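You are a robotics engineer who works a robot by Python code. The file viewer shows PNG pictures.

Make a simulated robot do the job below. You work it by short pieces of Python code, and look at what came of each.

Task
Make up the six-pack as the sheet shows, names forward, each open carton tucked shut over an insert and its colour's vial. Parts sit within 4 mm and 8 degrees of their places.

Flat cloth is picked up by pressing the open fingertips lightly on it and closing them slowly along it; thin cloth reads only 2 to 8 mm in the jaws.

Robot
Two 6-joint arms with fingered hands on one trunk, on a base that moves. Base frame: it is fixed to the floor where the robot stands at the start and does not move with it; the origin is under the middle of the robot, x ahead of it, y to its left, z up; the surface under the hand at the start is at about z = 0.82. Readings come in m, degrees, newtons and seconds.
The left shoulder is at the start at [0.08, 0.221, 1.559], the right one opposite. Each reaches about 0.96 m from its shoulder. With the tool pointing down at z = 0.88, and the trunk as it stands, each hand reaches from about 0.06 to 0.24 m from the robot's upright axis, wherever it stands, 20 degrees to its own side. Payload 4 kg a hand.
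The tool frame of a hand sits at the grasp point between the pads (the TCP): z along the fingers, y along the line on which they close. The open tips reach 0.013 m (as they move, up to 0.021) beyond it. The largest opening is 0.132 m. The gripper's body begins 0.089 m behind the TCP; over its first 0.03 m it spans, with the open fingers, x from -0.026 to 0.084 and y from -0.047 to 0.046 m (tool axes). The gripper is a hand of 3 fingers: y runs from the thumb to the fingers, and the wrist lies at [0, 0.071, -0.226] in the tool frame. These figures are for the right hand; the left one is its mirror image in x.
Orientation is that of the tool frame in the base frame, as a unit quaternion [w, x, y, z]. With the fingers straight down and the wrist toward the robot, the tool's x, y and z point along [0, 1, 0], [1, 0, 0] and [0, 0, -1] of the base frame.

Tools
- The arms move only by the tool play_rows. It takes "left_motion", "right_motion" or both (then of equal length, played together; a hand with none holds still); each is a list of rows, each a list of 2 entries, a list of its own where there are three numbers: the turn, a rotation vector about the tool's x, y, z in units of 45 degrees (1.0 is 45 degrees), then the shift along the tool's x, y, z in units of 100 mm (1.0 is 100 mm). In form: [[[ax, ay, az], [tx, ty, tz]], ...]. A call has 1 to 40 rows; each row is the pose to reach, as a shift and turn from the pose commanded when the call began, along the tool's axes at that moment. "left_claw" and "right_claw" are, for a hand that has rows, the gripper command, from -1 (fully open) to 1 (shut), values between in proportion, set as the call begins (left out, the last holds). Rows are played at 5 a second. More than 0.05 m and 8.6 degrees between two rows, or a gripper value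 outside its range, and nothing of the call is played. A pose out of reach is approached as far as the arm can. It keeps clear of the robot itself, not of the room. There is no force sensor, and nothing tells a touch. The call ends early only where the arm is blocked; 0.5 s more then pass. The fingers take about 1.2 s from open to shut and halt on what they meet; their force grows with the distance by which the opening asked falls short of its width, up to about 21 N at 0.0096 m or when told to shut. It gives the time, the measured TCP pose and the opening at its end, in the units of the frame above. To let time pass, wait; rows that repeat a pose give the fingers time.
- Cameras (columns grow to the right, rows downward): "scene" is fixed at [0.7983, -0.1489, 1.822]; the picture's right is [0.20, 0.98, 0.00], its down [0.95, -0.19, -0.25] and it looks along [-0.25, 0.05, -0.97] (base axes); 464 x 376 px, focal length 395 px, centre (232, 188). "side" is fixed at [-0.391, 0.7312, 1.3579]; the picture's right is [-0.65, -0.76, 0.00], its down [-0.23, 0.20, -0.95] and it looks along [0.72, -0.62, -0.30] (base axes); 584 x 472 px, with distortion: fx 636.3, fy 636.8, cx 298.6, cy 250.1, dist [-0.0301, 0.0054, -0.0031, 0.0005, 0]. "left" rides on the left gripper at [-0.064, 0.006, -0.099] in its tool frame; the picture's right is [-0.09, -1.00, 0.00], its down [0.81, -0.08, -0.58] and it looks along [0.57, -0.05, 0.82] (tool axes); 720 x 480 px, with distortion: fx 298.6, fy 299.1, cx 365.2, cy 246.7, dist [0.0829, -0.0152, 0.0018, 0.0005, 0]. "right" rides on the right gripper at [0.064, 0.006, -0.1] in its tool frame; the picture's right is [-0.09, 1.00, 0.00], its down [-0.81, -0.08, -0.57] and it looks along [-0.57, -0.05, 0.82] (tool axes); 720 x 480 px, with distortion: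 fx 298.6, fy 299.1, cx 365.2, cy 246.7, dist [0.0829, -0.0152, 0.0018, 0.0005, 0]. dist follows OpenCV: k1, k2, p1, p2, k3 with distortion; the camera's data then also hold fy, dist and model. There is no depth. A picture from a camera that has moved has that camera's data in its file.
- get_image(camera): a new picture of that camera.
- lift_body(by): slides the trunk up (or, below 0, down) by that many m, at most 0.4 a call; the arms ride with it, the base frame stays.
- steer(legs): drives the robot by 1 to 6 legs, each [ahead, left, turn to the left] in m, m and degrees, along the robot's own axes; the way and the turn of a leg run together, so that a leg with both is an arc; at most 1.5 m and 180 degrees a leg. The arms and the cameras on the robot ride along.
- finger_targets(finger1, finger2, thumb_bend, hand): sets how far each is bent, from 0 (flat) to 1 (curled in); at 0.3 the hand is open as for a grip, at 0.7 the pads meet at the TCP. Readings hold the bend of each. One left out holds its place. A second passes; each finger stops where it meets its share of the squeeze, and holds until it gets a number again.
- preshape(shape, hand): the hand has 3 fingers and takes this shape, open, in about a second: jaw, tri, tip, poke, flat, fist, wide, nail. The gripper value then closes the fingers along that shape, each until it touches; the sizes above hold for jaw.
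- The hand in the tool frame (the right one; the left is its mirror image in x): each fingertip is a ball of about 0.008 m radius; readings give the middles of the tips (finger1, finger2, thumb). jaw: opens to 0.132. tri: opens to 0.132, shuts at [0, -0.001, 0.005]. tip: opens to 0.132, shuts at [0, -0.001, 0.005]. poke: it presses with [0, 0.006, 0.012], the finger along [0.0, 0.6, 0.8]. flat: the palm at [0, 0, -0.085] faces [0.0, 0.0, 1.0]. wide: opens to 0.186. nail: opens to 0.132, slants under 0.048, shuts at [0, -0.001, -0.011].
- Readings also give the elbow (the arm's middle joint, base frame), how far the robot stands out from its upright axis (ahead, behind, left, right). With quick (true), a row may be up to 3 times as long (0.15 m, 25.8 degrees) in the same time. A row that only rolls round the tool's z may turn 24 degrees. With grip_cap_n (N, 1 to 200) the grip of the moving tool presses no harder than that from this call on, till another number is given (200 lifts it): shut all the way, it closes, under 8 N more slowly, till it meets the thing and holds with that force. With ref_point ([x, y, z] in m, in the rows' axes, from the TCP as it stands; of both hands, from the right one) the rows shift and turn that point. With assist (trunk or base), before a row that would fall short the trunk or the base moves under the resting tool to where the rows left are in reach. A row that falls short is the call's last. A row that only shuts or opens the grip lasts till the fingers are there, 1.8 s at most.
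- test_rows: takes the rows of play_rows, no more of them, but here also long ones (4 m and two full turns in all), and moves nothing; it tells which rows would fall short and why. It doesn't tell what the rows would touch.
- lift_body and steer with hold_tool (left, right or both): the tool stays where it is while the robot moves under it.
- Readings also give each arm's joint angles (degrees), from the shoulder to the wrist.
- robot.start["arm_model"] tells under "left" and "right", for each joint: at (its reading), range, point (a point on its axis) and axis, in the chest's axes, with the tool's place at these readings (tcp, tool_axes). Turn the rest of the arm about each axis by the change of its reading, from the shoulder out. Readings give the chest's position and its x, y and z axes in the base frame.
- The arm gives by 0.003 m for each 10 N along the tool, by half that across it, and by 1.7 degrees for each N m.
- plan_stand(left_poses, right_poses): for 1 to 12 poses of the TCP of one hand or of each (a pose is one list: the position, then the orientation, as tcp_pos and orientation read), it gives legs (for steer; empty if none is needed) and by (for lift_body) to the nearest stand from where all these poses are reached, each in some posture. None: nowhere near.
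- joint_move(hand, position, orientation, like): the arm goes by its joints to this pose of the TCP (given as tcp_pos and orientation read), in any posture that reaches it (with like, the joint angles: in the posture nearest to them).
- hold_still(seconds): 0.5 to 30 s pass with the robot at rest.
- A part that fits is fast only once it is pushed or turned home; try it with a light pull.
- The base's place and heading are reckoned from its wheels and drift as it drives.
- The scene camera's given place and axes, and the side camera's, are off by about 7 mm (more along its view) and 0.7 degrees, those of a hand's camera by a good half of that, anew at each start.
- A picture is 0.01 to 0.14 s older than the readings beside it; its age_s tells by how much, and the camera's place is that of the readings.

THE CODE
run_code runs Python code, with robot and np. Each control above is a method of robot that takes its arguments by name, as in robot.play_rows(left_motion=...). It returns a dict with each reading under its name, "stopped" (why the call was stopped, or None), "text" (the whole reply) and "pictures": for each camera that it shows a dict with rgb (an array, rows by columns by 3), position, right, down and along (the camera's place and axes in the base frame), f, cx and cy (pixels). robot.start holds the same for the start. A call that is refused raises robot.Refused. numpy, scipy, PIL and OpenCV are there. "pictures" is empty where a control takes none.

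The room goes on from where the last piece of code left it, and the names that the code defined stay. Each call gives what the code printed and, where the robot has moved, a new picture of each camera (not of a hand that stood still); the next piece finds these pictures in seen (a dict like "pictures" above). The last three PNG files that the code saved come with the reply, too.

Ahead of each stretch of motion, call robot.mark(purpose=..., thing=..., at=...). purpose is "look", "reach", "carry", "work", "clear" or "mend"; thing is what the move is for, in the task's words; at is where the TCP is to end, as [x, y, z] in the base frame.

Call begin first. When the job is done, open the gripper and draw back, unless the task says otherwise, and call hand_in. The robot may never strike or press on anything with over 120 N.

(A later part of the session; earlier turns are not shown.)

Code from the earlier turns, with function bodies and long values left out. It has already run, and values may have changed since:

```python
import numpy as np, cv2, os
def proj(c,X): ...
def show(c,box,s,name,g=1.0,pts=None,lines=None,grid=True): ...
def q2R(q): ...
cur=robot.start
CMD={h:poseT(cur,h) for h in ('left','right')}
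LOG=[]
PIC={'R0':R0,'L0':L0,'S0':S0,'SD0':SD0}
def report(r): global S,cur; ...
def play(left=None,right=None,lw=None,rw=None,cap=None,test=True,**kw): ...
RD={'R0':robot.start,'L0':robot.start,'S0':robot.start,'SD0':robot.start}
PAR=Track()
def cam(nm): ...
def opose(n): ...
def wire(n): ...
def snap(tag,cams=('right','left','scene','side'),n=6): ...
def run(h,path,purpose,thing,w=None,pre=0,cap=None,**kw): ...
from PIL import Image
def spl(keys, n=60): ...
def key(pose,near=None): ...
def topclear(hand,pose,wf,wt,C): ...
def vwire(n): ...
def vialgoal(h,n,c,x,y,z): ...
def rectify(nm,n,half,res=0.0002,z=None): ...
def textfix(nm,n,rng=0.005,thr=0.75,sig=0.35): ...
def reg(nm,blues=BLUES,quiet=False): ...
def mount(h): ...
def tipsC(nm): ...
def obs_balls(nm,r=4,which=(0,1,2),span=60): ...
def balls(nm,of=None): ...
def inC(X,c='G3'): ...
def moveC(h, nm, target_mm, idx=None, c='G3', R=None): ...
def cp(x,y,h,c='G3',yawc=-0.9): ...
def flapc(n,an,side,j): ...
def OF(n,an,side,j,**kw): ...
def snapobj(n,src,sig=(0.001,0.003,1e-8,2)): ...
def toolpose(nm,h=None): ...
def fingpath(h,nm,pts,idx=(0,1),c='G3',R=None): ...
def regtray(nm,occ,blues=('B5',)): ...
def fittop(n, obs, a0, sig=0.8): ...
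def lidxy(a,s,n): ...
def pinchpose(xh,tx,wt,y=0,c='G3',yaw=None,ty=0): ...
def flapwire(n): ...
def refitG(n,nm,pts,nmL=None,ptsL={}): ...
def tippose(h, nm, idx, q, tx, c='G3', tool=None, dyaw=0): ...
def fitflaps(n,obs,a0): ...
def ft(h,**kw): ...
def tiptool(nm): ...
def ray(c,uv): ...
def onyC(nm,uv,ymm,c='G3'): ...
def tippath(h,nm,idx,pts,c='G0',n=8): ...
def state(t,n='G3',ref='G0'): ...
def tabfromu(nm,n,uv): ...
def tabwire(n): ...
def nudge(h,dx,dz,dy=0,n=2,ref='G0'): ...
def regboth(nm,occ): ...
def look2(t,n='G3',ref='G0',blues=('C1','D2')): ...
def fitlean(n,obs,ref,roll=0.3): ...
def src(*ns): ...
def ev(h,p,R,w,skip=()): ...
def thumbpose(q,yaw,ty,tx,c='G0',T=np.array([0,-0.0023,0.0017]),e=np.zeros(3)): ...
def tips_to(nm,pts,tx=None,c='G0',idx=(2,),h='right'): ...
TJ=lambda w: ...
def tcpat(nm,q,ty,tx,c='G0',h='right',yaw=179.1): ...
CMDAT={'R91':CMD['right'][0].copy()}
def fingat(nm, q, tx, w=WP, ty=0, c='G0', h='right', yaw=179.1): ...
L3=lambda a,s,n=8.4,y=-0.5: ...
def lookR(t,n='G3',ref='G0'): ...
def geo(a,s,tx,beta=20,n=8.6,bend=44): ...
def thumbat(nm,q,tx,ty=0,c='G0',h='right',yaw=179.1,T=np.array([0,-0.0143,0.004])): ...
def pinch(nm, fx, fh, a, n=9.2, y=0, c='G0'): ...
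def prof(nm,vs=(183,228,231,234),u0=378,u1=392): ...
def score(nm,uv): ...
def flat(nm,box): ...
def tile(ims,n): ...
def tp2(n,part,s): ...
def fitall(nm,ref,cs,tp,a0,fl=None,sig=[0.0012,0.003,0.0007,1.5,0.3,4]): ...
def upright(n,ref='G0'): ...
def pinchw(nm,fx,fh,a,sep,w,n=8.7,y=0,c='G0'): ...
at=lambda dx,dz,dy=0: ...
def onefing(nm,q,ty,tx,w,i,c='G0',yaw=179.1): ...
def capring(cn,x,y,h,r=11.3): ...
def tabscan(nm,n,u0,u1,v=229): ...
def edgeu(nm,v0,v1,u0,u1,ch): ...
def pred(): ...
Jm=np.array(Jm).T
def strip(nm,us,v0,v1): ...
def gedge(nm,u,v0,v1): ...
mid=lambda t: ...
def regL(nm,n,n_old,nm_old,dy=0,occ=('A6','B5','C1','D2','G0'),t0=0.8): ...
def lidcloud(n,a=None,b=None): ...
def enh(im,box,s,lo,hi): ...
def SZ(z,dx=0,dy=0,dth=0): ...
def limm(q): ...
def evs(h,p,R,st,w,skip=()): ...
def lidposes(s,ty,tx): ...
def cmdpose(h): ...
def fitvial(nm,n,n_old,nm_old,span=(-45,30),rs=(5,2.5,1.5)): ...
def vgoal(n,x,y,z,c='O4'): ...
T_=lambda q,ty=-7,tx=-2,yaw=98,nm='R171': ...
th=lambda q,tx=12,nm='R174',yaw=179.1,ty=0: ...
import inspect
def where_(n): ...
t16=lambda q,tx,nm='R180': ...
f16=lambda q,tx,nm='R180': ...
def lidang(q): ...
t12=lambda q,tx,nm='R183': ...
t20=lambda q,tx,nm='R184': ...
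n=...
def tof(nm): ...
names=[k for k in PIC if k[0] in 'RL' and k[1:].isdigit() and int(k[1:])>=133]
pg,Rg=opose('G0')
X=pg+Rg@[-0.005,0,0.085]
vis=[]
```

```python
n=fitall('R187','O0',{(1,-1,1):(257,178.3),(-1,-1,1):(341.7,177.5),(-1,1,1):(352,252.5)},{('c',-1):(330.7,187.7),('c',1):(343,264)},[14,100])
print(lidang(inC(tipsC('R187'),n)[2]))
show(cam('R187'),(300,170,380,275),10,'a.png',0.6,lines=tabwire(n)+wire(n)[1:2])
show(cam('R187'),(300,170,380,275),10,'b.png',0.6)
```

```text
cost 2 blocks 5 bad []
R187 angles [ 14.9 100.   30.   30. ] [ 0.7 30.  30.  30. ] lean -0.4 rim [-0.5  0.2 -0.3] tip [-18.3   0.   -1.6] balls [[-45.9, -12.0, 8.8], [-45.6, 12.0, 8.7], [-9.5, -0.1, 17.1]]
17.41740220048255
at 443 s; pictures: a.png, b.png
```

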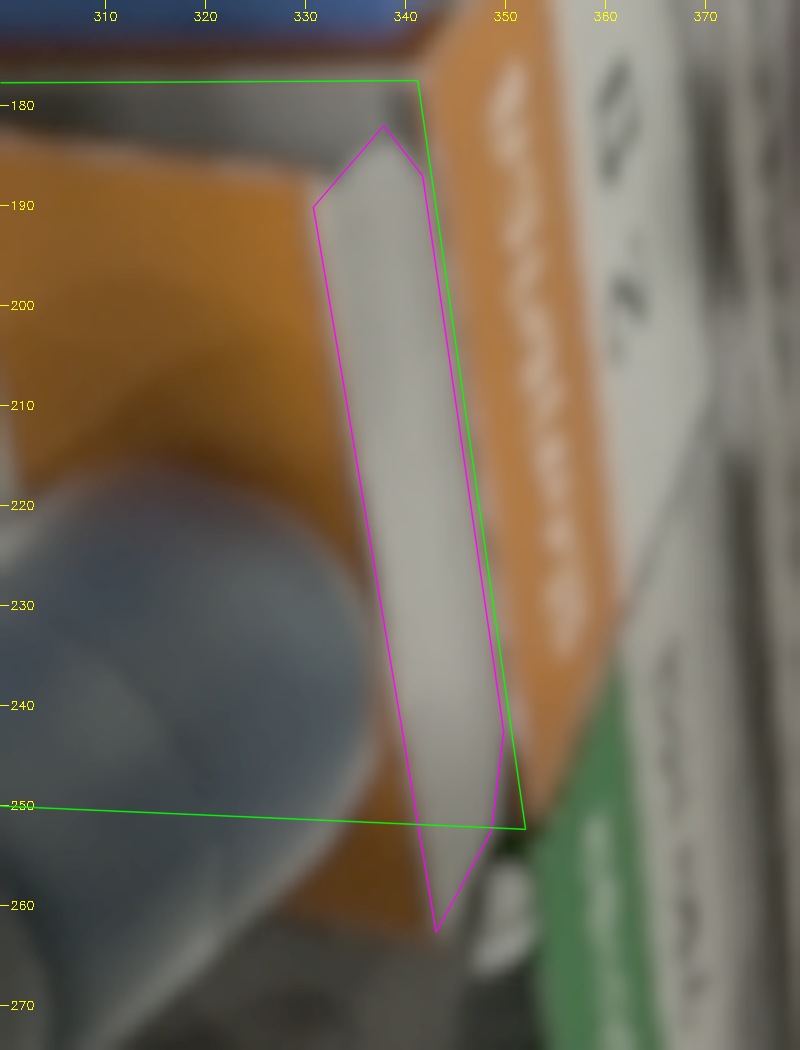

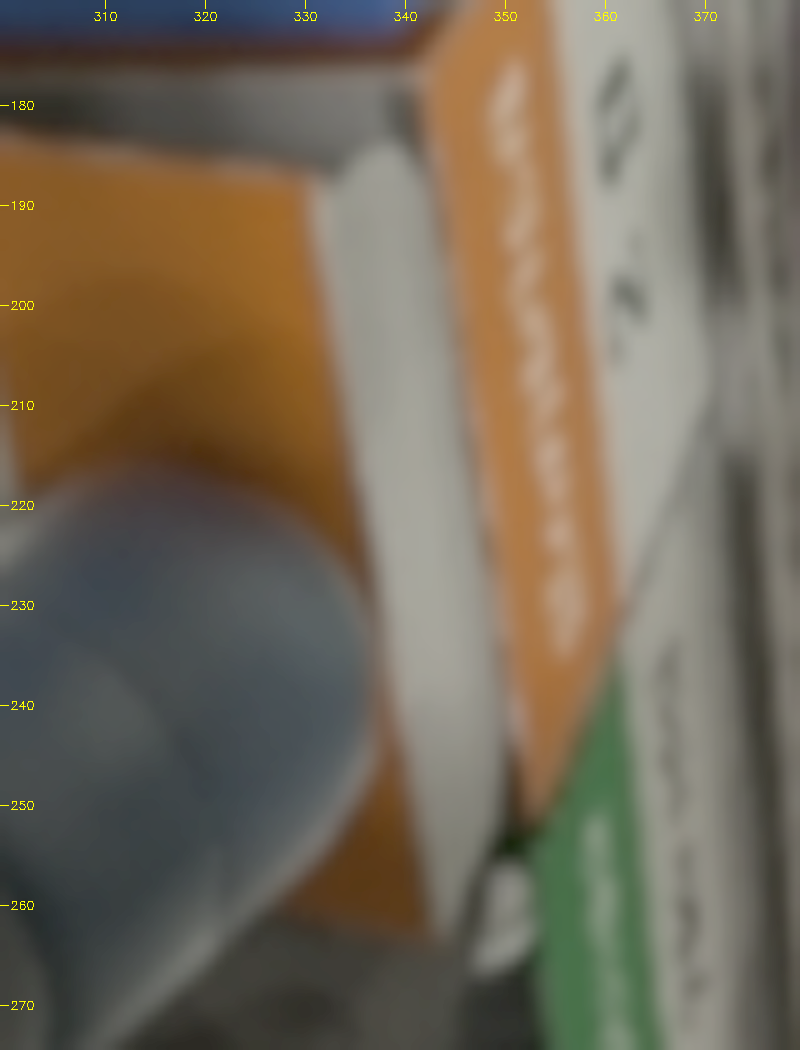

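```python
M={}
for nm in ('R106','R107','R108'):
    M[nm]=np.array([edgeu(nm,213,224,338,353,'r'),edgeu(nm,213,223,368,380,'r'),edgeu(nm,256,266,372,384,'r'),edgeu(nm,262,275,346,360,'r')]);print(nm,RD[nm]['time'],M[nm].round(2))
print(Jm.round(2))
for a_,b_ in (('R106','R107'),('R107','R108')): print(a_,b_,np.linalg.lstsq(Jm,M[b_]-M[a_],rcond=None)[:2])
for nm in ('R135','R136'):
    im=cam(nm)['rgb'].astype(float);print(nm,RD[nm]['time'],im[226:235,360:388].mean((0,2)).round(0))
Image.fromarray(tile([show(cam(n),(350,170,400,285),9,None,0.6) for n in ('R135','R136')],2)).save('a.png')
d=cam('R136')['rgb'].astype(float)-cam('R135')['rgb'].astype(float)
Image.fromarray(cv2.resize(np.clip(128+d[160:300,280:420]*4,0,255).astype(np.uint8),None,fx=6,fy=6)).save('b.png')
```

```text
R106 223.5 [346.17 374.6  378.48 350.92]
R107 223.5 [345.98 374.45 378.37 351.31]
R108 249.8 [342.34 371.83 375.9  349.26]
[[-1.89  0.  ]
 [-1.46 -0.27]
 [-1.32 -0.24]
 [-1.69  0.  ]]
R106 R107 (array([-0.0459,  0.7668]), array([0.1736]))
R107 R108 (array([1.6079, 1.2278]), array([0.8041]))
R135 301.7 [ 45.  45.  46.  46.  46.  46.  46.  47.  55.  81. 106. 103.  94.  91.  88.  85.  83.  83.  82.  82.  82.  82.  79.  67.  49.  37.  40.  47.]
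R136 341.7 [43. 44. 44. 44. 44. 45. 45. 45. 47. 62. 87. 99. 94. 87. 85. 82. 81. 81. 81. 81. 81. 82. 81. 75. 58. 41. 36. 41.]
at 443 s; pictures: a.png, b.png
```

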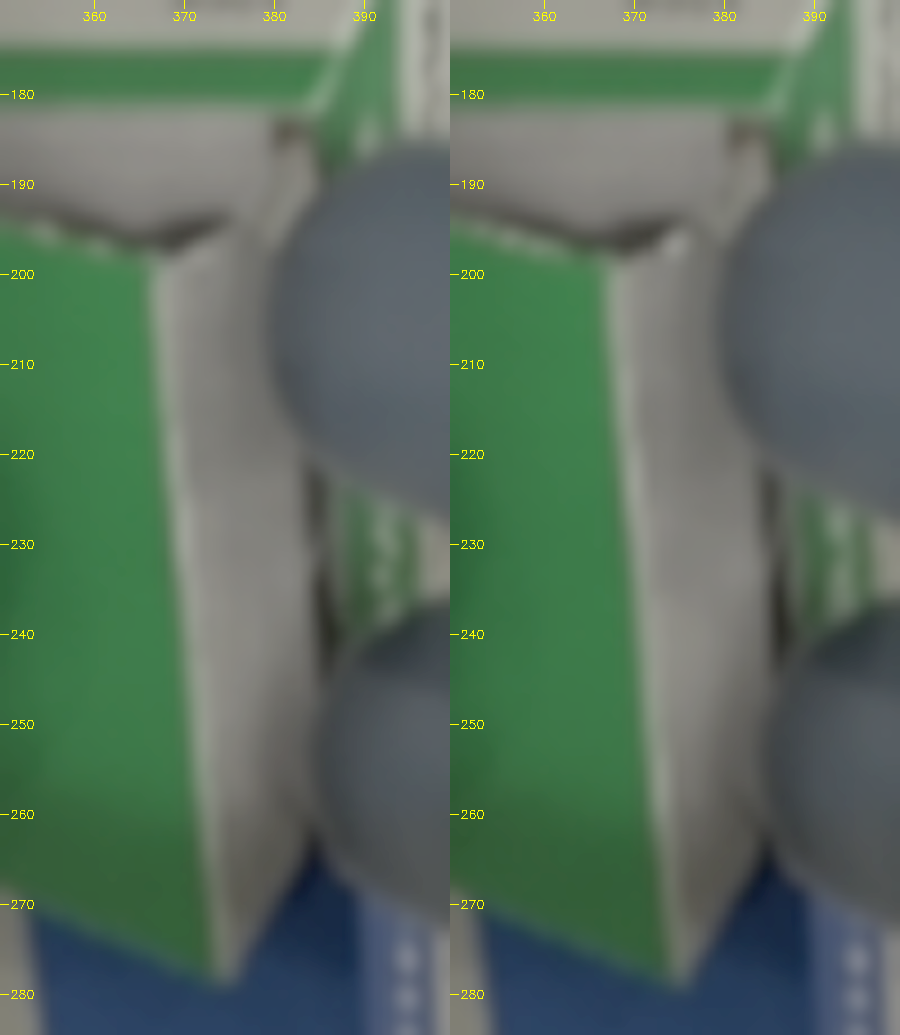

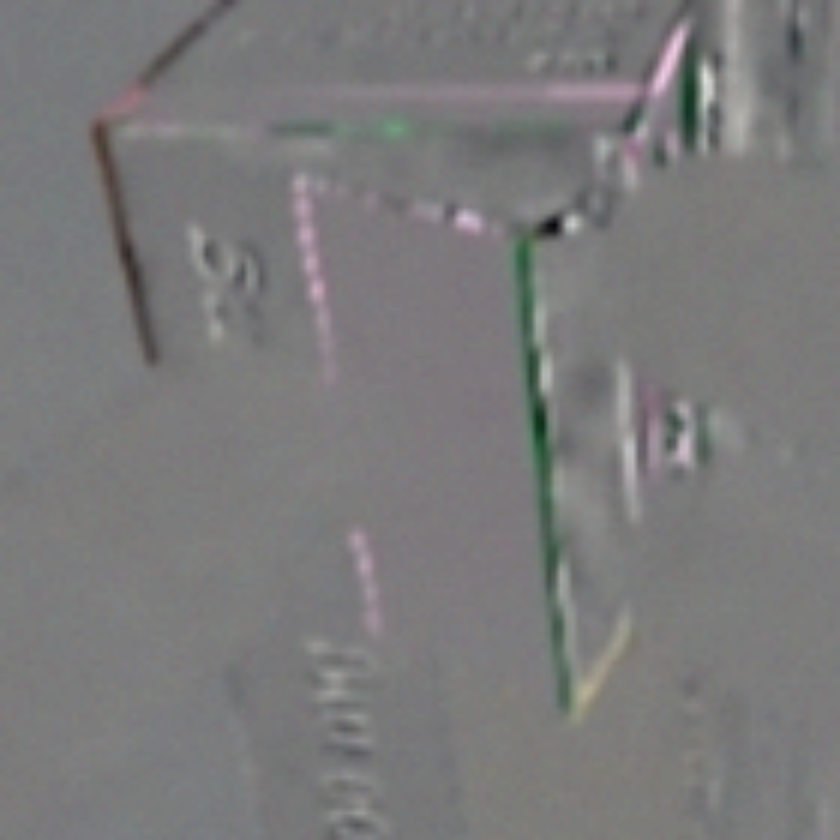

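```python
T20=np.array([0,-0.0193,0.0036]);tO=lambda q,tx,nm='R187':thumbat(nm,q,tx,0,c='O0',T=T20);tG=lambda q,tx,nm='R187':thumbat(nm,q,tx,0,c='G0',T=T20)
ks=[key(CMD['right'],180)]+[key(g,180) for g in (tO((-5,1,24.5),13),tO((3,5,29.5),14),tO((9,20,30),15),tG((9,-4,28),16),tG((5.5,0,25),16.5),tG((1.5,0,22.3),16.5),tG((-1.5,0,19.5),16),tG((-3.8,0,17),15))]
path=spl(ks);e=toolpose('R187')[0]-CMDAT['R187']
C={'o':lidcloud('O4',46,100),'g':lidcloud('G5',45,97)}
print([tuple(topclear('right',(g[0]+e,g[1]),0.0178,0.0193,C).values()) for g in path[::4]])
run('right',path,'mend','lid of the green carton',v=0.2,v0=0.08,v1=0.07)
snap(188,('right','left'),n=10);regboth('R188',['G3']);CMDAT['R188']=CMD['right'][0].copy();print(inC(tipsC('R188'),'G0'),cur['right_fingertips'],lidang(inC(tipsC('R188'),'G0')[2]))
show(cam('R188'),(250,90,450,300),4.8,'a.png',0.6,lines=wire('G0')[1:2])
show(cam('L188'),(270,360,370,460),9,'b.png',0.7)
```

```text
[(-6.9, 13.2), (-7.1, 13.0), (-7.5, 12.5), (-2.7, 11.9), (0.9, 11.1), (2.8, 8.6), (4.4, 5.4), (4.9, 4.0), (4.6, 3.8), (4.8, 3.7), (6.4, 3.7), (8.7, 3.8), (13.3, 0.9), (14.0, -3.6), (13.7, -6.8)]
t 445.2 stopped None stand [  0.0668  -0.2351 -23.8      1.4575]
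  left [ 0.3895 -0.1356  0.9366] err mm [ 0.6 -0.3  0.9] deg [-0.   -0.02  0.06] w 0.0841 q [  -8.5  -44.9  140.5  -20.8  -60.8 -143. ]
  right [ 0.327  -0.3449  0.9099] err mm [-0.1  0.1 -1.5] deg [ 0.09 -0.11 -0.11] w 0.0172 q [ -64.   -28.5  124.7  -40.1  -56.4 -128.4]
cost 37 blocks 6 bad []
R188 [-0.75 -0.41  0.04  0.01  0.04  0.08]
[[-40.4 -12.9   5.2]
 [-40.   11.1   5.2]
 [ -5.1  -1.3  15.6]] [[0.0121, 0.0179, 0.0057], [-0.0126, 0.0177, 0.0061], [0.0002, -0.0188, 0.0047]] 17.180401336060857
at 445 s; pictures: scene, right, side, a.png, b.png
```

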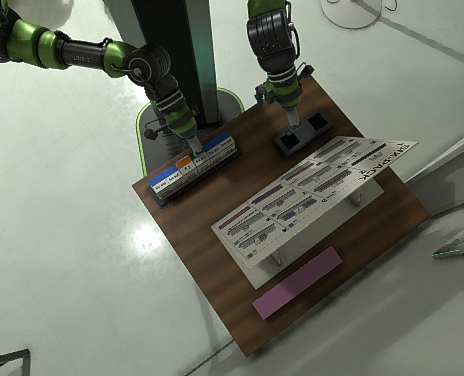

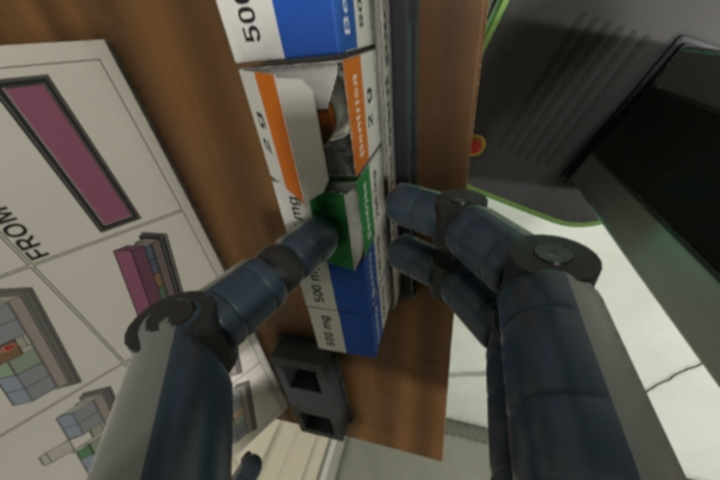

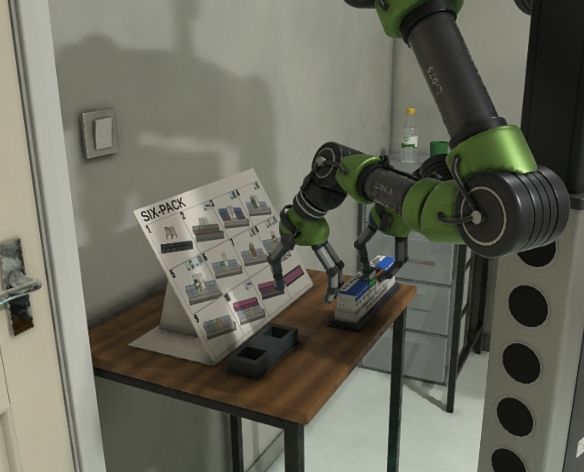

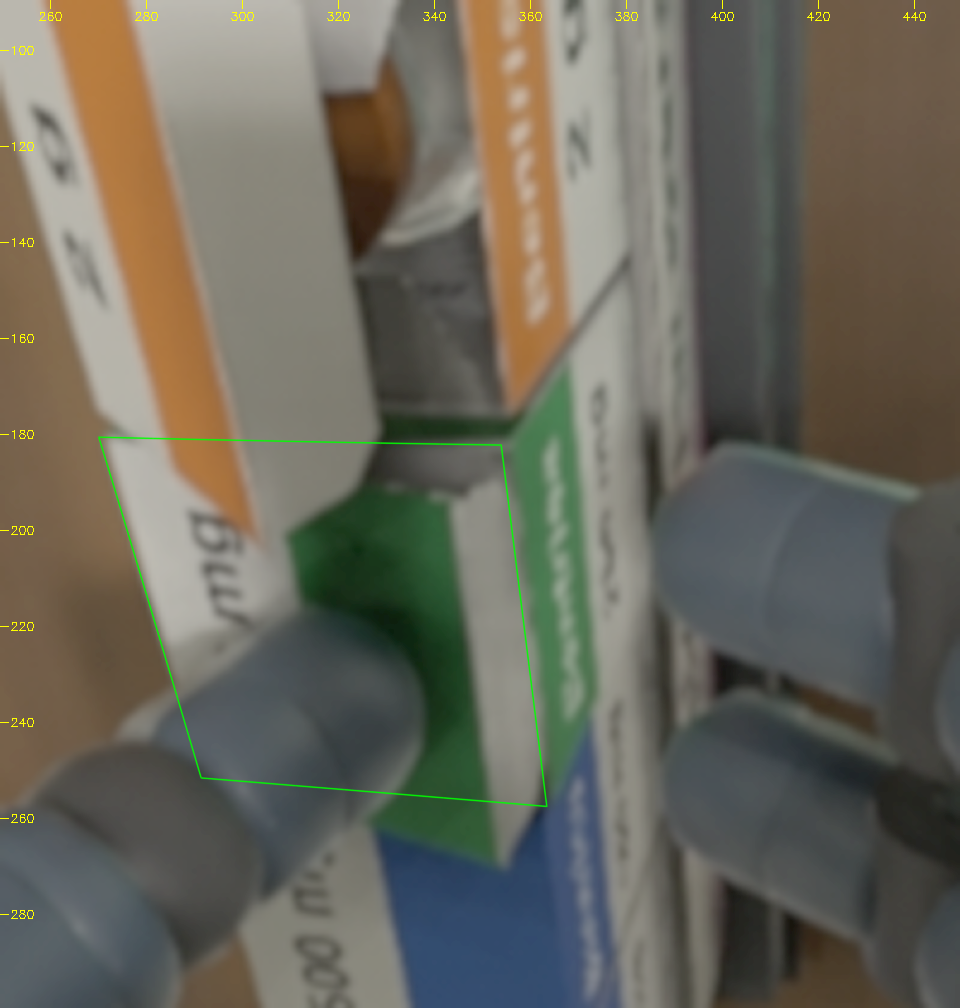

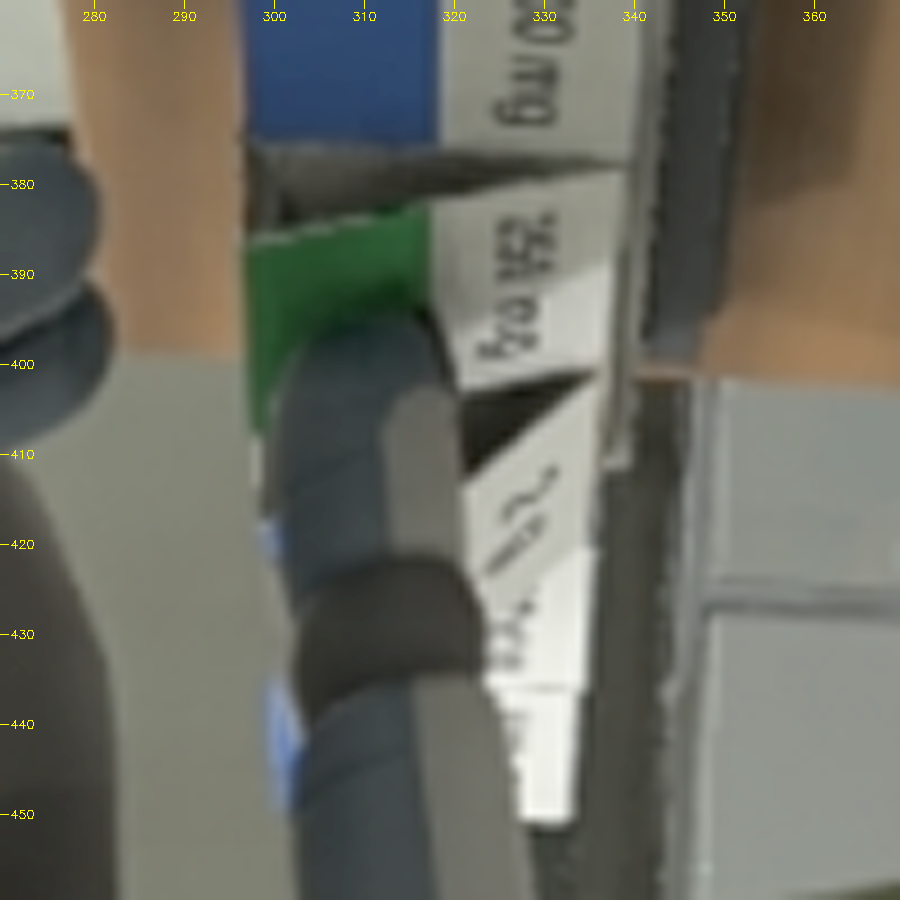

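```python
n=fitall('R188','G0',{(1,-1,1):(272,181),(-1,-1,1):(355.5,182),(-1,1,1):(364.5,257)},{('c',-1):(342.5,194.3),('c',1):(353.3,271)},[17,98])
show(cam('R188'),(320,170,385,280),9,'a.png',0.6)
tabscan('R188',n,348,368)
show(cam('R188'),(225,50,385,215),6.5,'b.png',0.6)
```

```text
cost 2 blocks 5 bad []
R188 angles [17.1 98.  30.  30. ] [ 0.7 30.  30.  30. ] lean -0.3 rim [-0.4  0.2 -0.5] tip [-18.7  -0.   -0.1] balls [[-40.0, -13.2, 5.9], [-39.6, 10.8, 5.9], [-4.6, -1.4, 16.2]]
[348, 349, 350, 351, 352, 353, 354, 355, 356, 357, 358, 359, 360, 361, 362, 363, 364, 365, 366, 367]
[48. 76. 92. 96. 95. 94. 94. 96. 97. 96. 96. 95. 91. 81. 64. 51. 49. 49. 53. 66.] [ 7.  2. -0. -1. -2. -1. -2. -1. -1. -2. -1. -0.  4. 13. 25. 36. 41. 41. 37. 31.]
70 370.2 [-23.7  -0.    2. ]
80 367.2 [-22.1  -0.    1. ]
85 365.5 [-21.2  -0.    0.6]
90 363.8 [-20.3  -0.    0.2]
95 361.9 [-19.3  -0.    0. ]
100 360.0 [-18.3   0.   -0.2]
105 357.9 [-17.4  -0.   -0.2]
at 445 s; pictures: a.png, b.png
```

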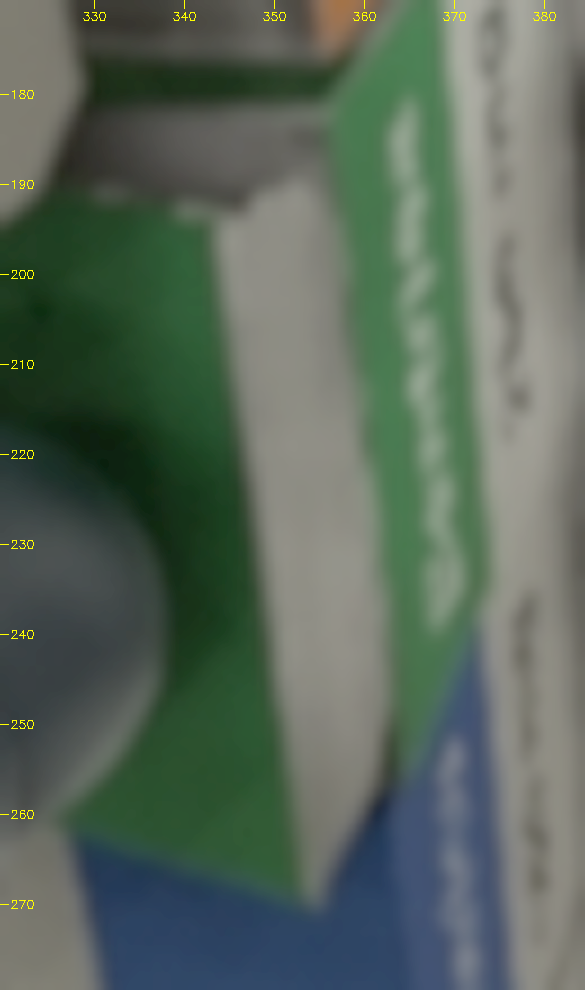

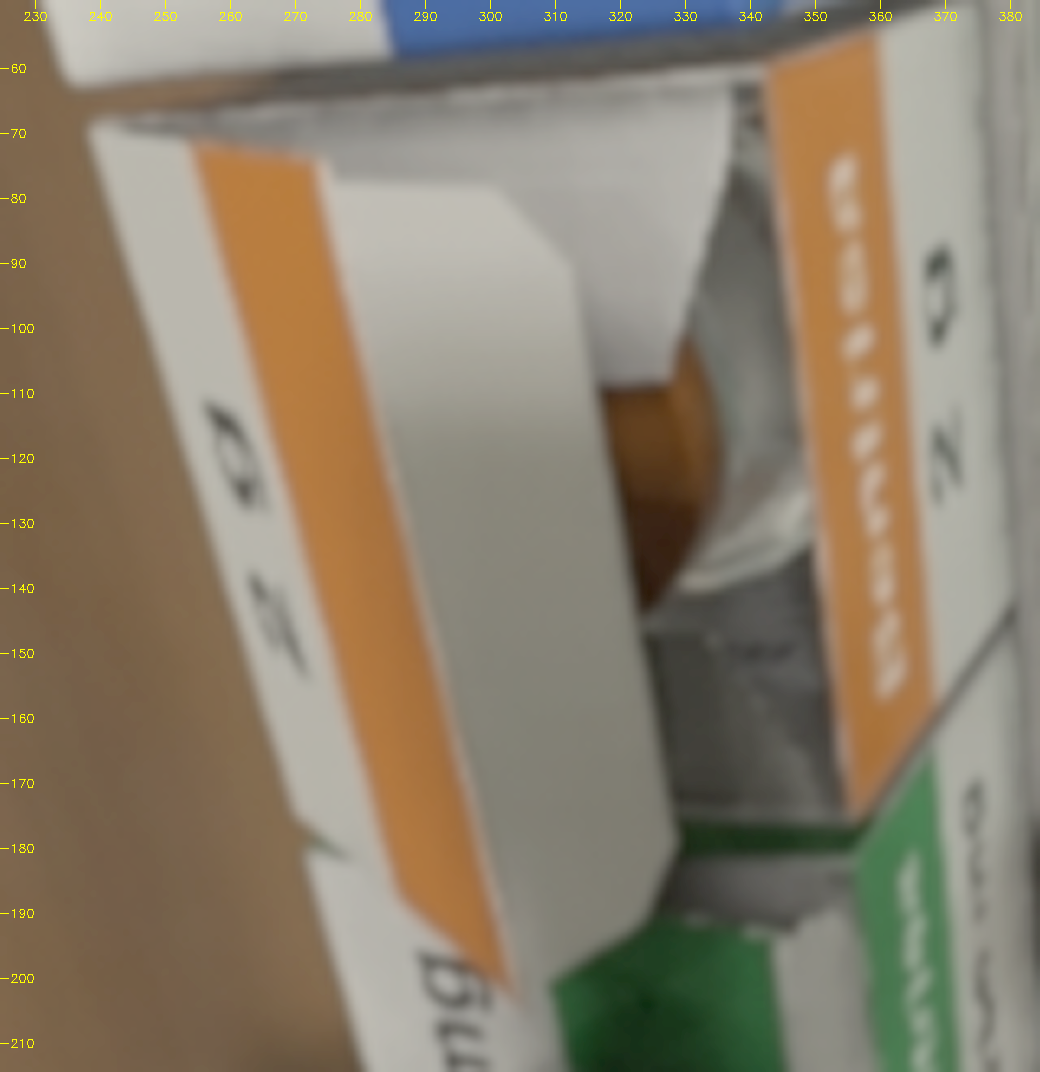

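```python
g=nudge('right',-0.8,-2.6,0,n=3,ref='G0')
play(right=g)
snap(189,('right',),n=10);regboth('R189',['G3']);CMDAT['R189']=CMD['right'][0].copy();print(inC(tipsC('R189'),'G0'),cur['right_fingertips'],lidang(inC(tipsC('R189'),'G0')[2]))
show(cam('R189'),(305,170,385,280),9,'a.png',0.6)
```

```text
t 446.1 stopped None stand [  0.0668  -0.2351 -23.8      1.4575]
  left [ 0.3895 -0.1355  0.9365] err mm [ 0.6 -0.2  0.8] deg [-0.   -0.02  0.06] w 0.0841 q [  -8.5  -44.9  140.5  -20.8  -60.8 -143. ]
  right [ 0.3265 -0.3445  0.9082] err mm [ 0.2  0.4 -0.6] deg [ 0.03 -0.02 -0.12] w 0.0172 q [ -64.2  -28.5  124.4  -40.4  -56.3 -127.9]
cost 58 blocks 6 bad []
R189 [-1.18 -0.38  0.76 -0.07  0.09  0.06]
[[-41.4 -12.1   3.1]
 [-40.9  11.9   3.1]
 [ -6.   -0.6  13.4]] [[0.0121, 0.0179, 0.0057], [-0.0126, 0.0177, 0.0061], [0.0002, -0.0188, 0.0047]] 12.252239000269551
at 446 s; pictures: scene, side, a.png
```

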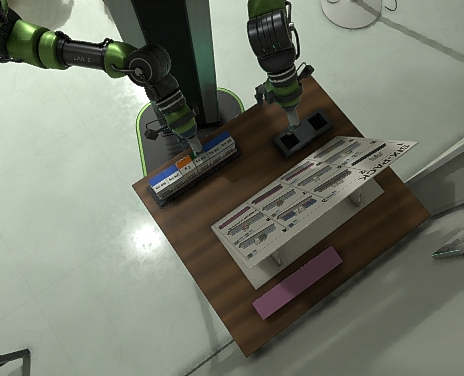

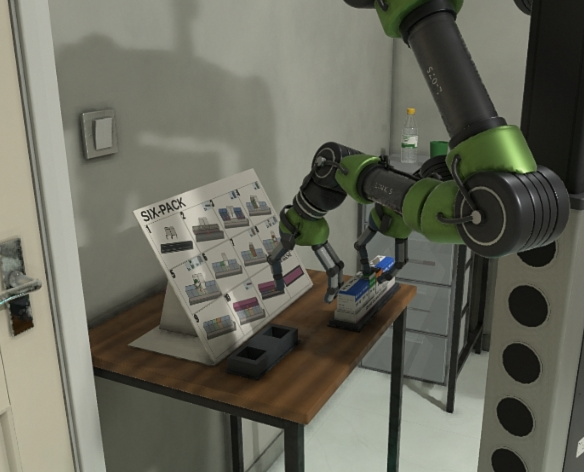

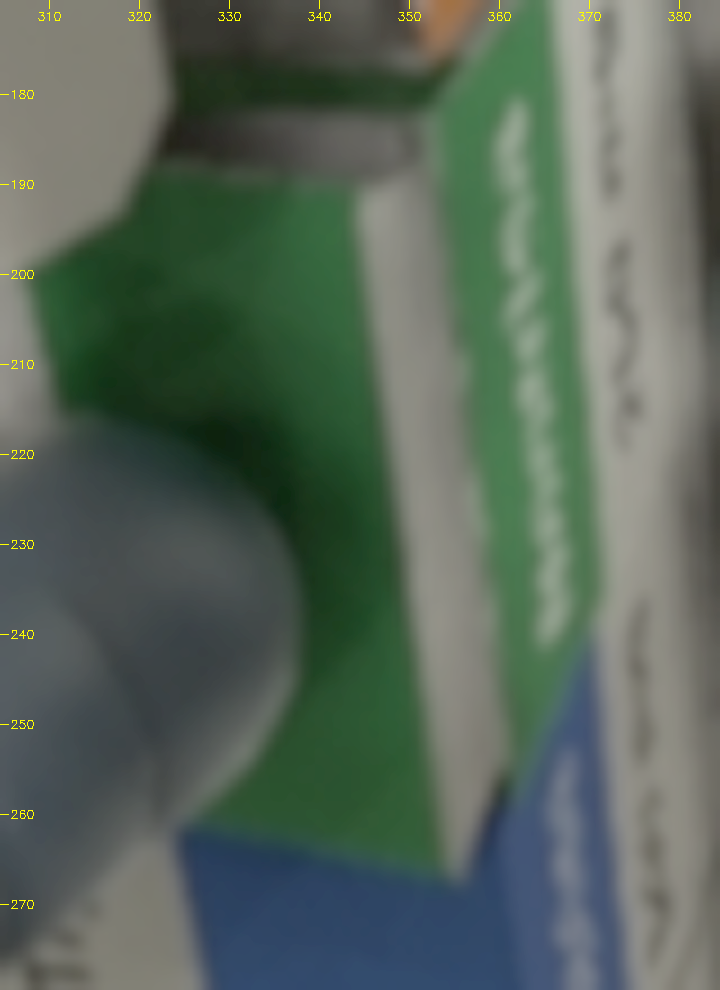

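```python
T20=np.array([0,-0.0188,0.0047])
g=[tG((x,-0.5,h),tx,'R189') for x,h,tx in ((-8.5,11.8,14),(-10.8,10,13),(-11.8,8.2,12),(-12,6.4,12))]
play(right=g+[g[-1]]*3)
snap(190,('right',),n=6);print(cur['right_fingertips'])
g=nudge('right',1.5,13,0,n=5,ref='G0')
play(right=g)
snap(191,('right','left'),n=10);regboth('R191',['G3']);CMDAT['R191']=CMD['right'][0].copy();print(inC(tipsC('R191'),'G0'),cur['right_fingertips'],lidang(inC(tipsC('R191'),'G0')[2]))
Image.fromarray(tile([show(cam(n),(245,150,385,290),6,None,0.6) for n in ('R190','R191')],2)).save('a.png')
show(cam('L191'),(270,360,370,460),9,'b.png',0.7)
```

```text
t 447.6 stopped None stand [  0.0668  -0.2351 -23.8      1.4575]
  left [ 0.3882 -0.1353  0.9361] err mm [-0.7  0.   0.4] deg [-0.   -0.02  0.06] w 0.0841 q [  -8.5  -45.   140.5  -20.8  -60.7 -143. ]
  right [ 0.3229 -0.344   0.9056] err mm [2.7 1.  2.3] deg [ 0.37 -0.17 -0.25] w 0.0191 q [ -63.1  -27.8  124.5  -36.6  -58.  -130.9]
[[0.0121, 0.0179, 0.0057], [-0.0126, 0.0177, 0.0061], [0.0002, -0.019, 0.0041]]
t 448.9 stopped None stand [  0.0668  -0.2351 -23.8      1.4575]
  left [ 0.3884 -0.1353  0.9361] err mm [-0.5  0.   0.4] deg [-0.   -0.02  0.06] w 0.0841 q [  -8.5  -45.   140.5  -20.8  -60.7 -143. ]
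  right [ 0.3219 -0.3434  0.9148] err mm [ 0.2  1.6 -1.5] deg [ 0.26  0.18 -0.1 ] w 0.0197 q [ -63.   -27.7  126.2  -35.8  -59.6 -132.4]
cost 60 blocks 4 bad []
R191 [ 0.45  0.7   1.18  0.02  0.02 -0.05]
[[-46.6 -12.   11.4]
 [-46.1  12.   11.4]
 [-10.5  -0.4  19.8]] [[0.0121, 0.0179, 0.0057], [-0.0126, 0.0177, 0.0061], [0.0002, -0.019, 0.0041]] 21.216828259434575
at 449 s; pictures: scene, right, side, a.png, b.png
```

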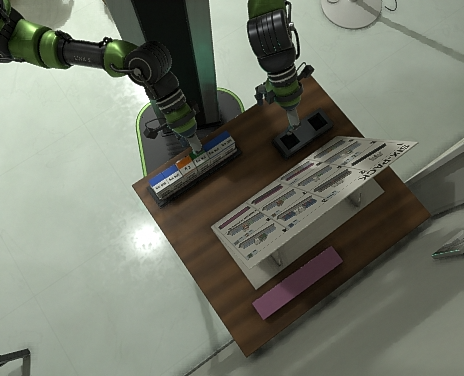

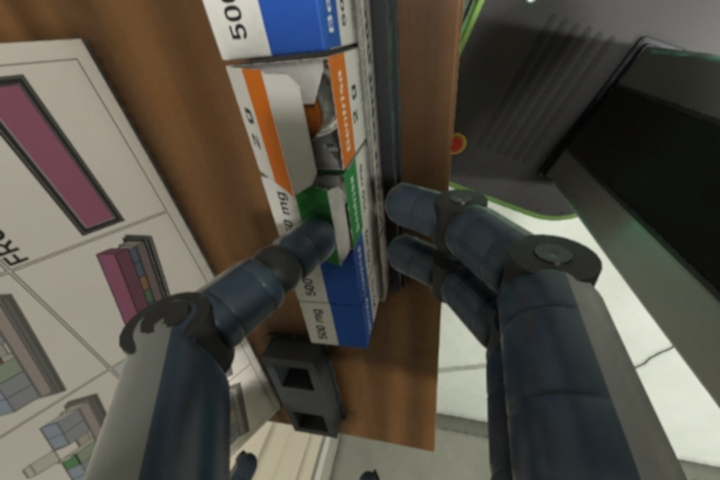

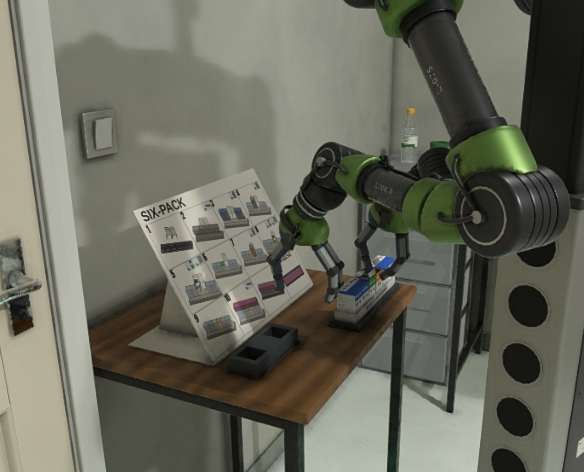

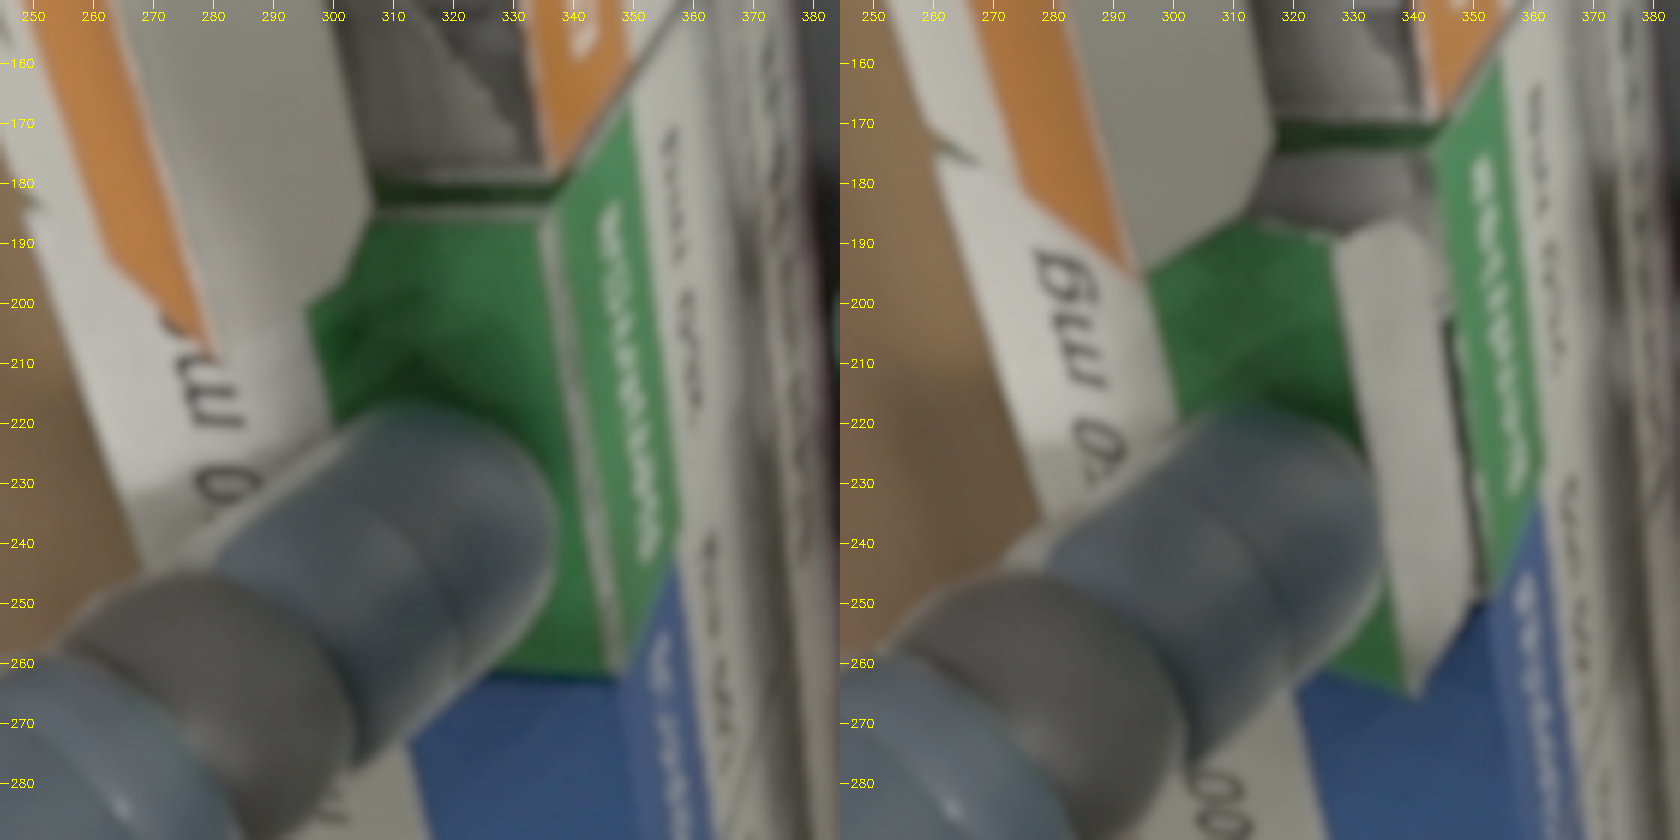

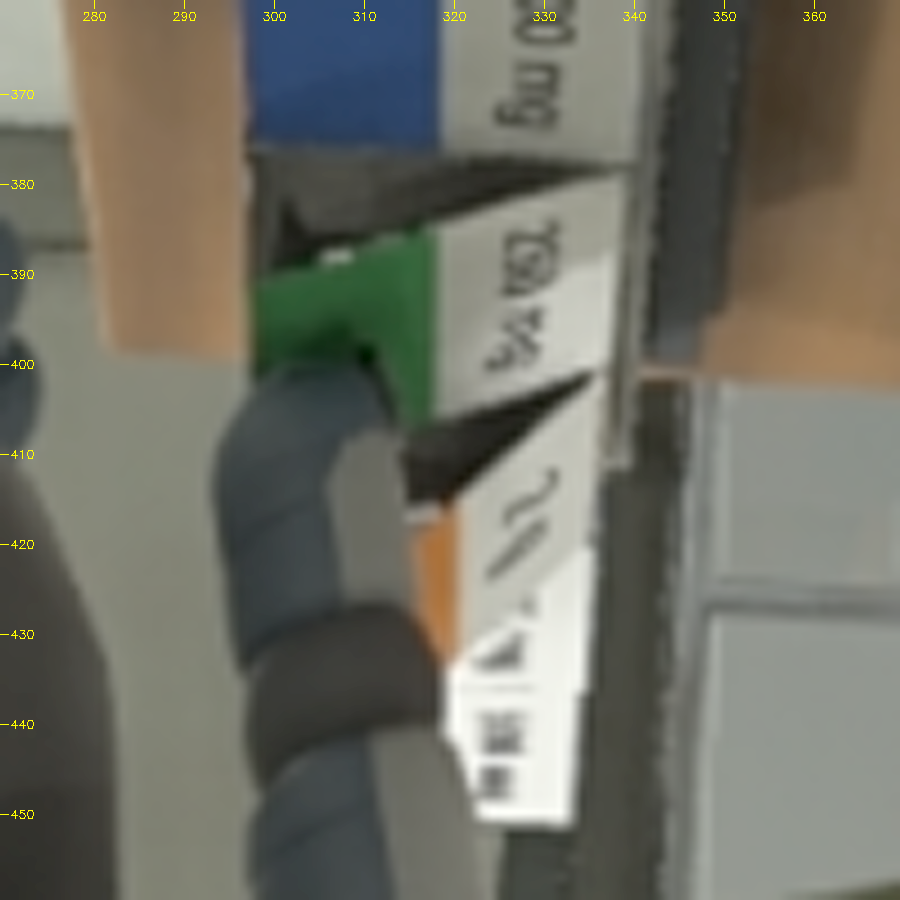

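```python
n=fitall('R191','G0',{(1,-1,1):(260.5,178),(-1,-1,1):(342.5,175),(-1,1,1):(353.3,249.5)},{('c',-1):(326,190),('c',1):(338.5,265.5)},[21,98])
tabscan('R191',n,338,358,v=220)
snap(192,('right',),n=24)
r=robot.hold_still(seconds=30);report(r)
snap(193,('right',),n=24)
d=cam('R193')['rgb'].astype(float)-cam('R192')['rgb'].astype(float)
Image.fromarray(cv2.resize(np.clip(128+d[50:290,210:390]*4,0,255).astype(np.uint8),None,fx=4.5,fy=4.5)).save('b.png')
show(cam('R193'),(210,50,390,290),4.5,'a.png',0.6)
```

```text
cost 7 blocks 5 bad []
R191 angles [21.4 98.  30.  30. ] [ 0.8 30.  30.  30. ] lean -0.1 rim [-0.3  0.4 -0.5] tip [-18.6  -0.    2.7] balls [[-46.3, -12.2, 12.0], [-45.8, 11.8, 12.0], [-10.2, -0.7, 20.3]]
[338, 339, 340, 341, 342, 343, 344, 345, 346, 347, 348, 349, 350, 351, 352, 353, 354, 355, 356, 357]
[109. 110. 112. 113. 114. 115. 115. 111.  92.  55.  31.  44.  56.  55.  52.  52.  56.  75.  95.  91.] [-2. -2. -2. -3. -2. -3. -3. -2. -1.  1.  6. 15. 28. 38. 43. 43. 39. 32. 26. 27.]
70 355.2 [-23.5   0.    5.2]
80 352.5 [-21.9  -0.    4.1]
85 351.0 [-21.   -0.    3.6]
90 349.3 [-20.1  -0.    3.2]
95 347.6 [-19.2   0.    2.9]
100 345.7 [-18.2   0.    2.6]
105 343.8 [-17.3  -0.    2.5]
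t 478.9 stopped None stand [  0.0668  -0.2351 -23.8      1.4575]
  left [ 0.3884 -0.1353  0.9361] err mm [-0.5  0.   0.4] deg [-0.   -0.02  0.06] w 0.0841 q [  -8.5  -45.   140.5  -20.8  -60.7 -143. ]
  right [ 0.322  -0.3434  0.9149] err mm [ 0.3  1.7 -1.4] deg [ 0.23  0.03 -0.1 ] w 0.0197 q [ -63.   -27.7  126.3  -35.8  -59.6 -132.4]
at 479 s; pictures: scene, side, b.png, a.png
```

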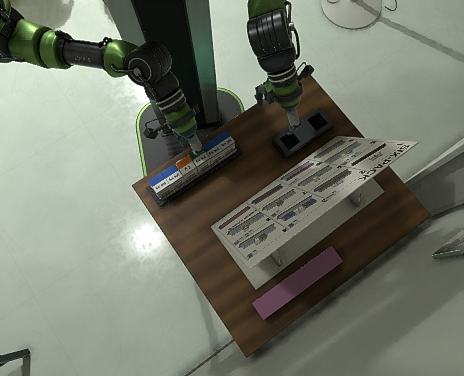

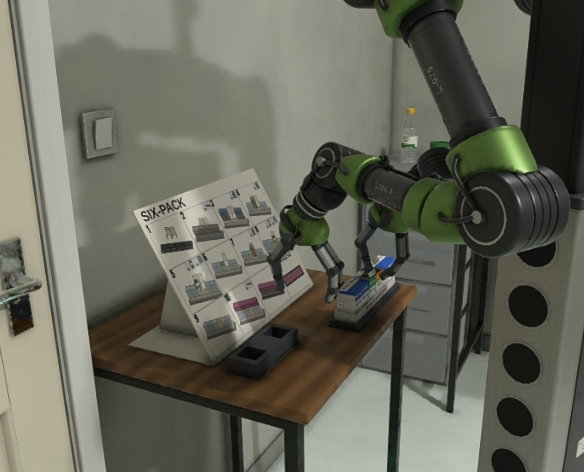

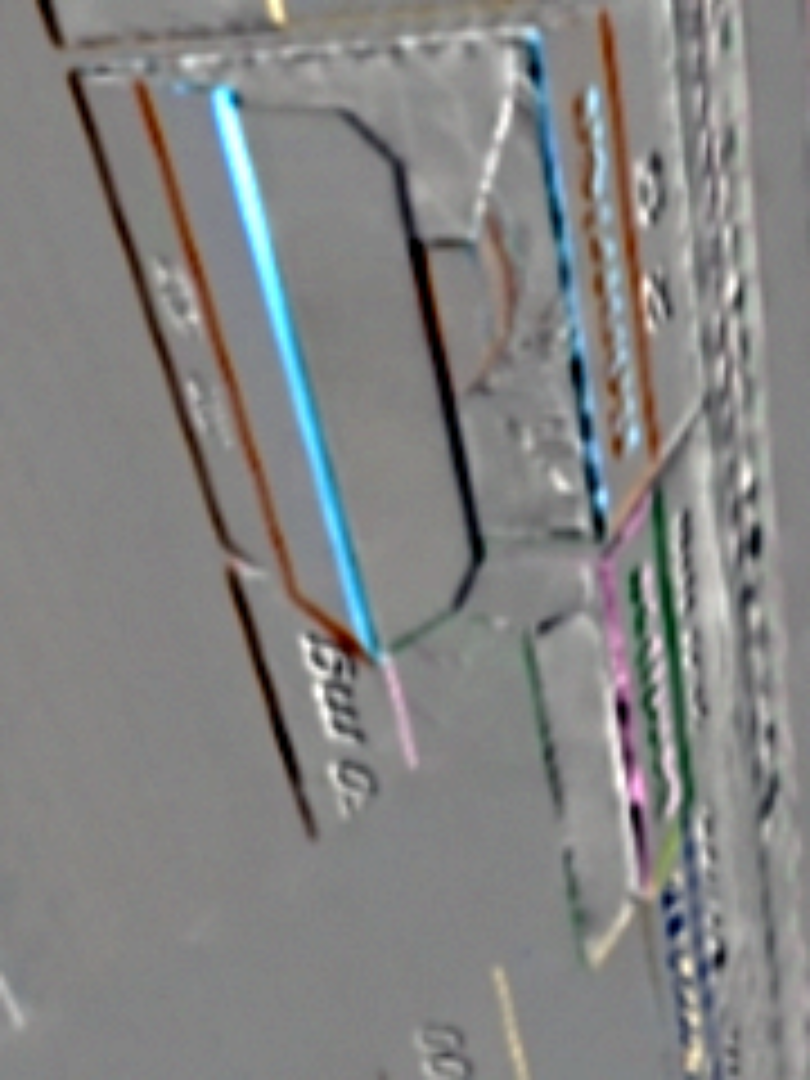

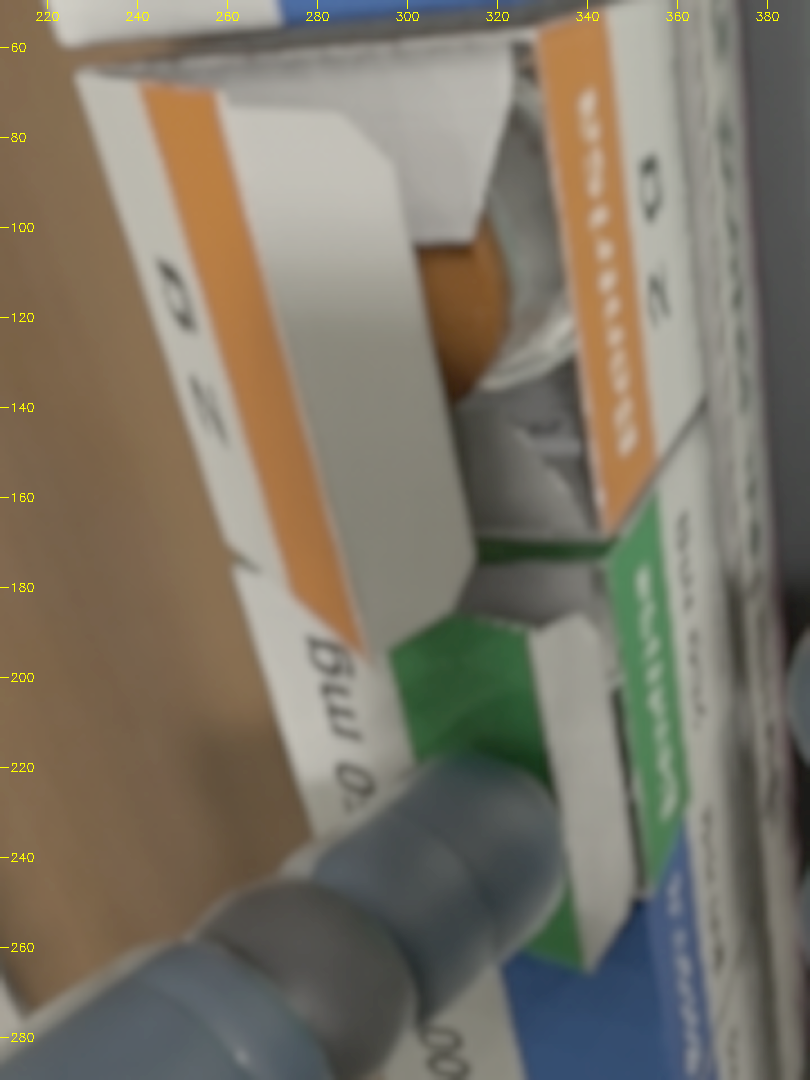

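```python
def eshift(a,b,p0,p1,ch,w=4):
    out=[]
    for nm in (a,b):
        im=cam(nm)['rgb'].astype(float);f_={'b':im[...,2]-im[...,0],'l':im.mean(2),'g':im[...,1]-im[...,0],'B':im[...,2]}[ch];v_=[]
        for v in range(int(p0[1]),int(p1[1])):
            u=int(round(np.interp(v,[p0[1],p1[1]],[p0[0],p1[0]])));pr=f_[v,u-w:u+w+1];lo,hi=pr[0],pr[-1]
            v_.append(u+w+0.5-((pr-lo)/(hi-lo)).sum()-np.interp(v,[p0[1],p1[1]],[p0[0],p1[0]]))
        out.append(np.median(v_))
    return round(out[1]-out[0],2)
E={'o hinge':((233,85),(258,165),'l'),'o crease':((262,85),(286,180),'b'),'o tip':((302,107),(315,168),'l'),'o front':((331,70),(342,155),'b'),'g hinge':((263,185),(277,228),'l'),'g crease':((327,195),(331,220),'g'),'g tip':((345,208),(349.5,240),'l')}
for k,(p0,p1,ch) in E.items(): print(k,eshift('R192','R193',p0,p1,ch,w=4 if k!='g tip' else 2))
n=fitall('R191','O0',{(1,-1,1):(225,65.5),(-1,-1,1):(328.5,57),(-1,1,1):(343,168)},{('c',-1):(259.5,70),('c',1):(293,197.5),('k',-1):(286,73.7),('t',-1):(297.5,85),('t',1):(317,172)},[42,100])
a0=PAR['a_'+n].copy()
def pred():
    o=[]
    for part,v in (('c',132),('t',137)):
        q=proj(cam('R191'),[tp2(n,part,-1)*(1-t)+tp2(n,part,1)*t for t in np.linspace(0,1,9)]);o.append(np.interp(v,q[:,1],q[:,0]))
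    return np.array(o)
p0=pred()
for i in (0,1):
    PAR['a_'+n][i]+=1;print(i,pred()-p0);PAR['a_'+n][:]=a0
PAR['o_'+n][0]-=0.001;print('fwd 1mm',pred()-p0);PAR['o_'+n][0]+=0.001
```

```text
o hinge 0.84
o crease -1.91
o tip -2.04
o front 0.98
g hinge 0.94
g crease 0.53
g tip 0.8
cost 6 blocks 8 bad []
R191 angles [ 45.7 102.5  30.   30. ] [ 0.7  1.9 30.  30. ] lean -1.3 rim [-1.3 -0.2 -0.6] tip [-13.5   0.   17.4] balls [[-45.2, 28.3, 13.0], [-44.8, 52.3, 13.1], [-9.0, 40.1, 20.6]]
0 [-2.2002 -1.5401]
1 [ 0.     -0.3496]
fwd 1mm [3.0671 2.8339]
at 479 s; pictures: none, as the robot has not moved
```

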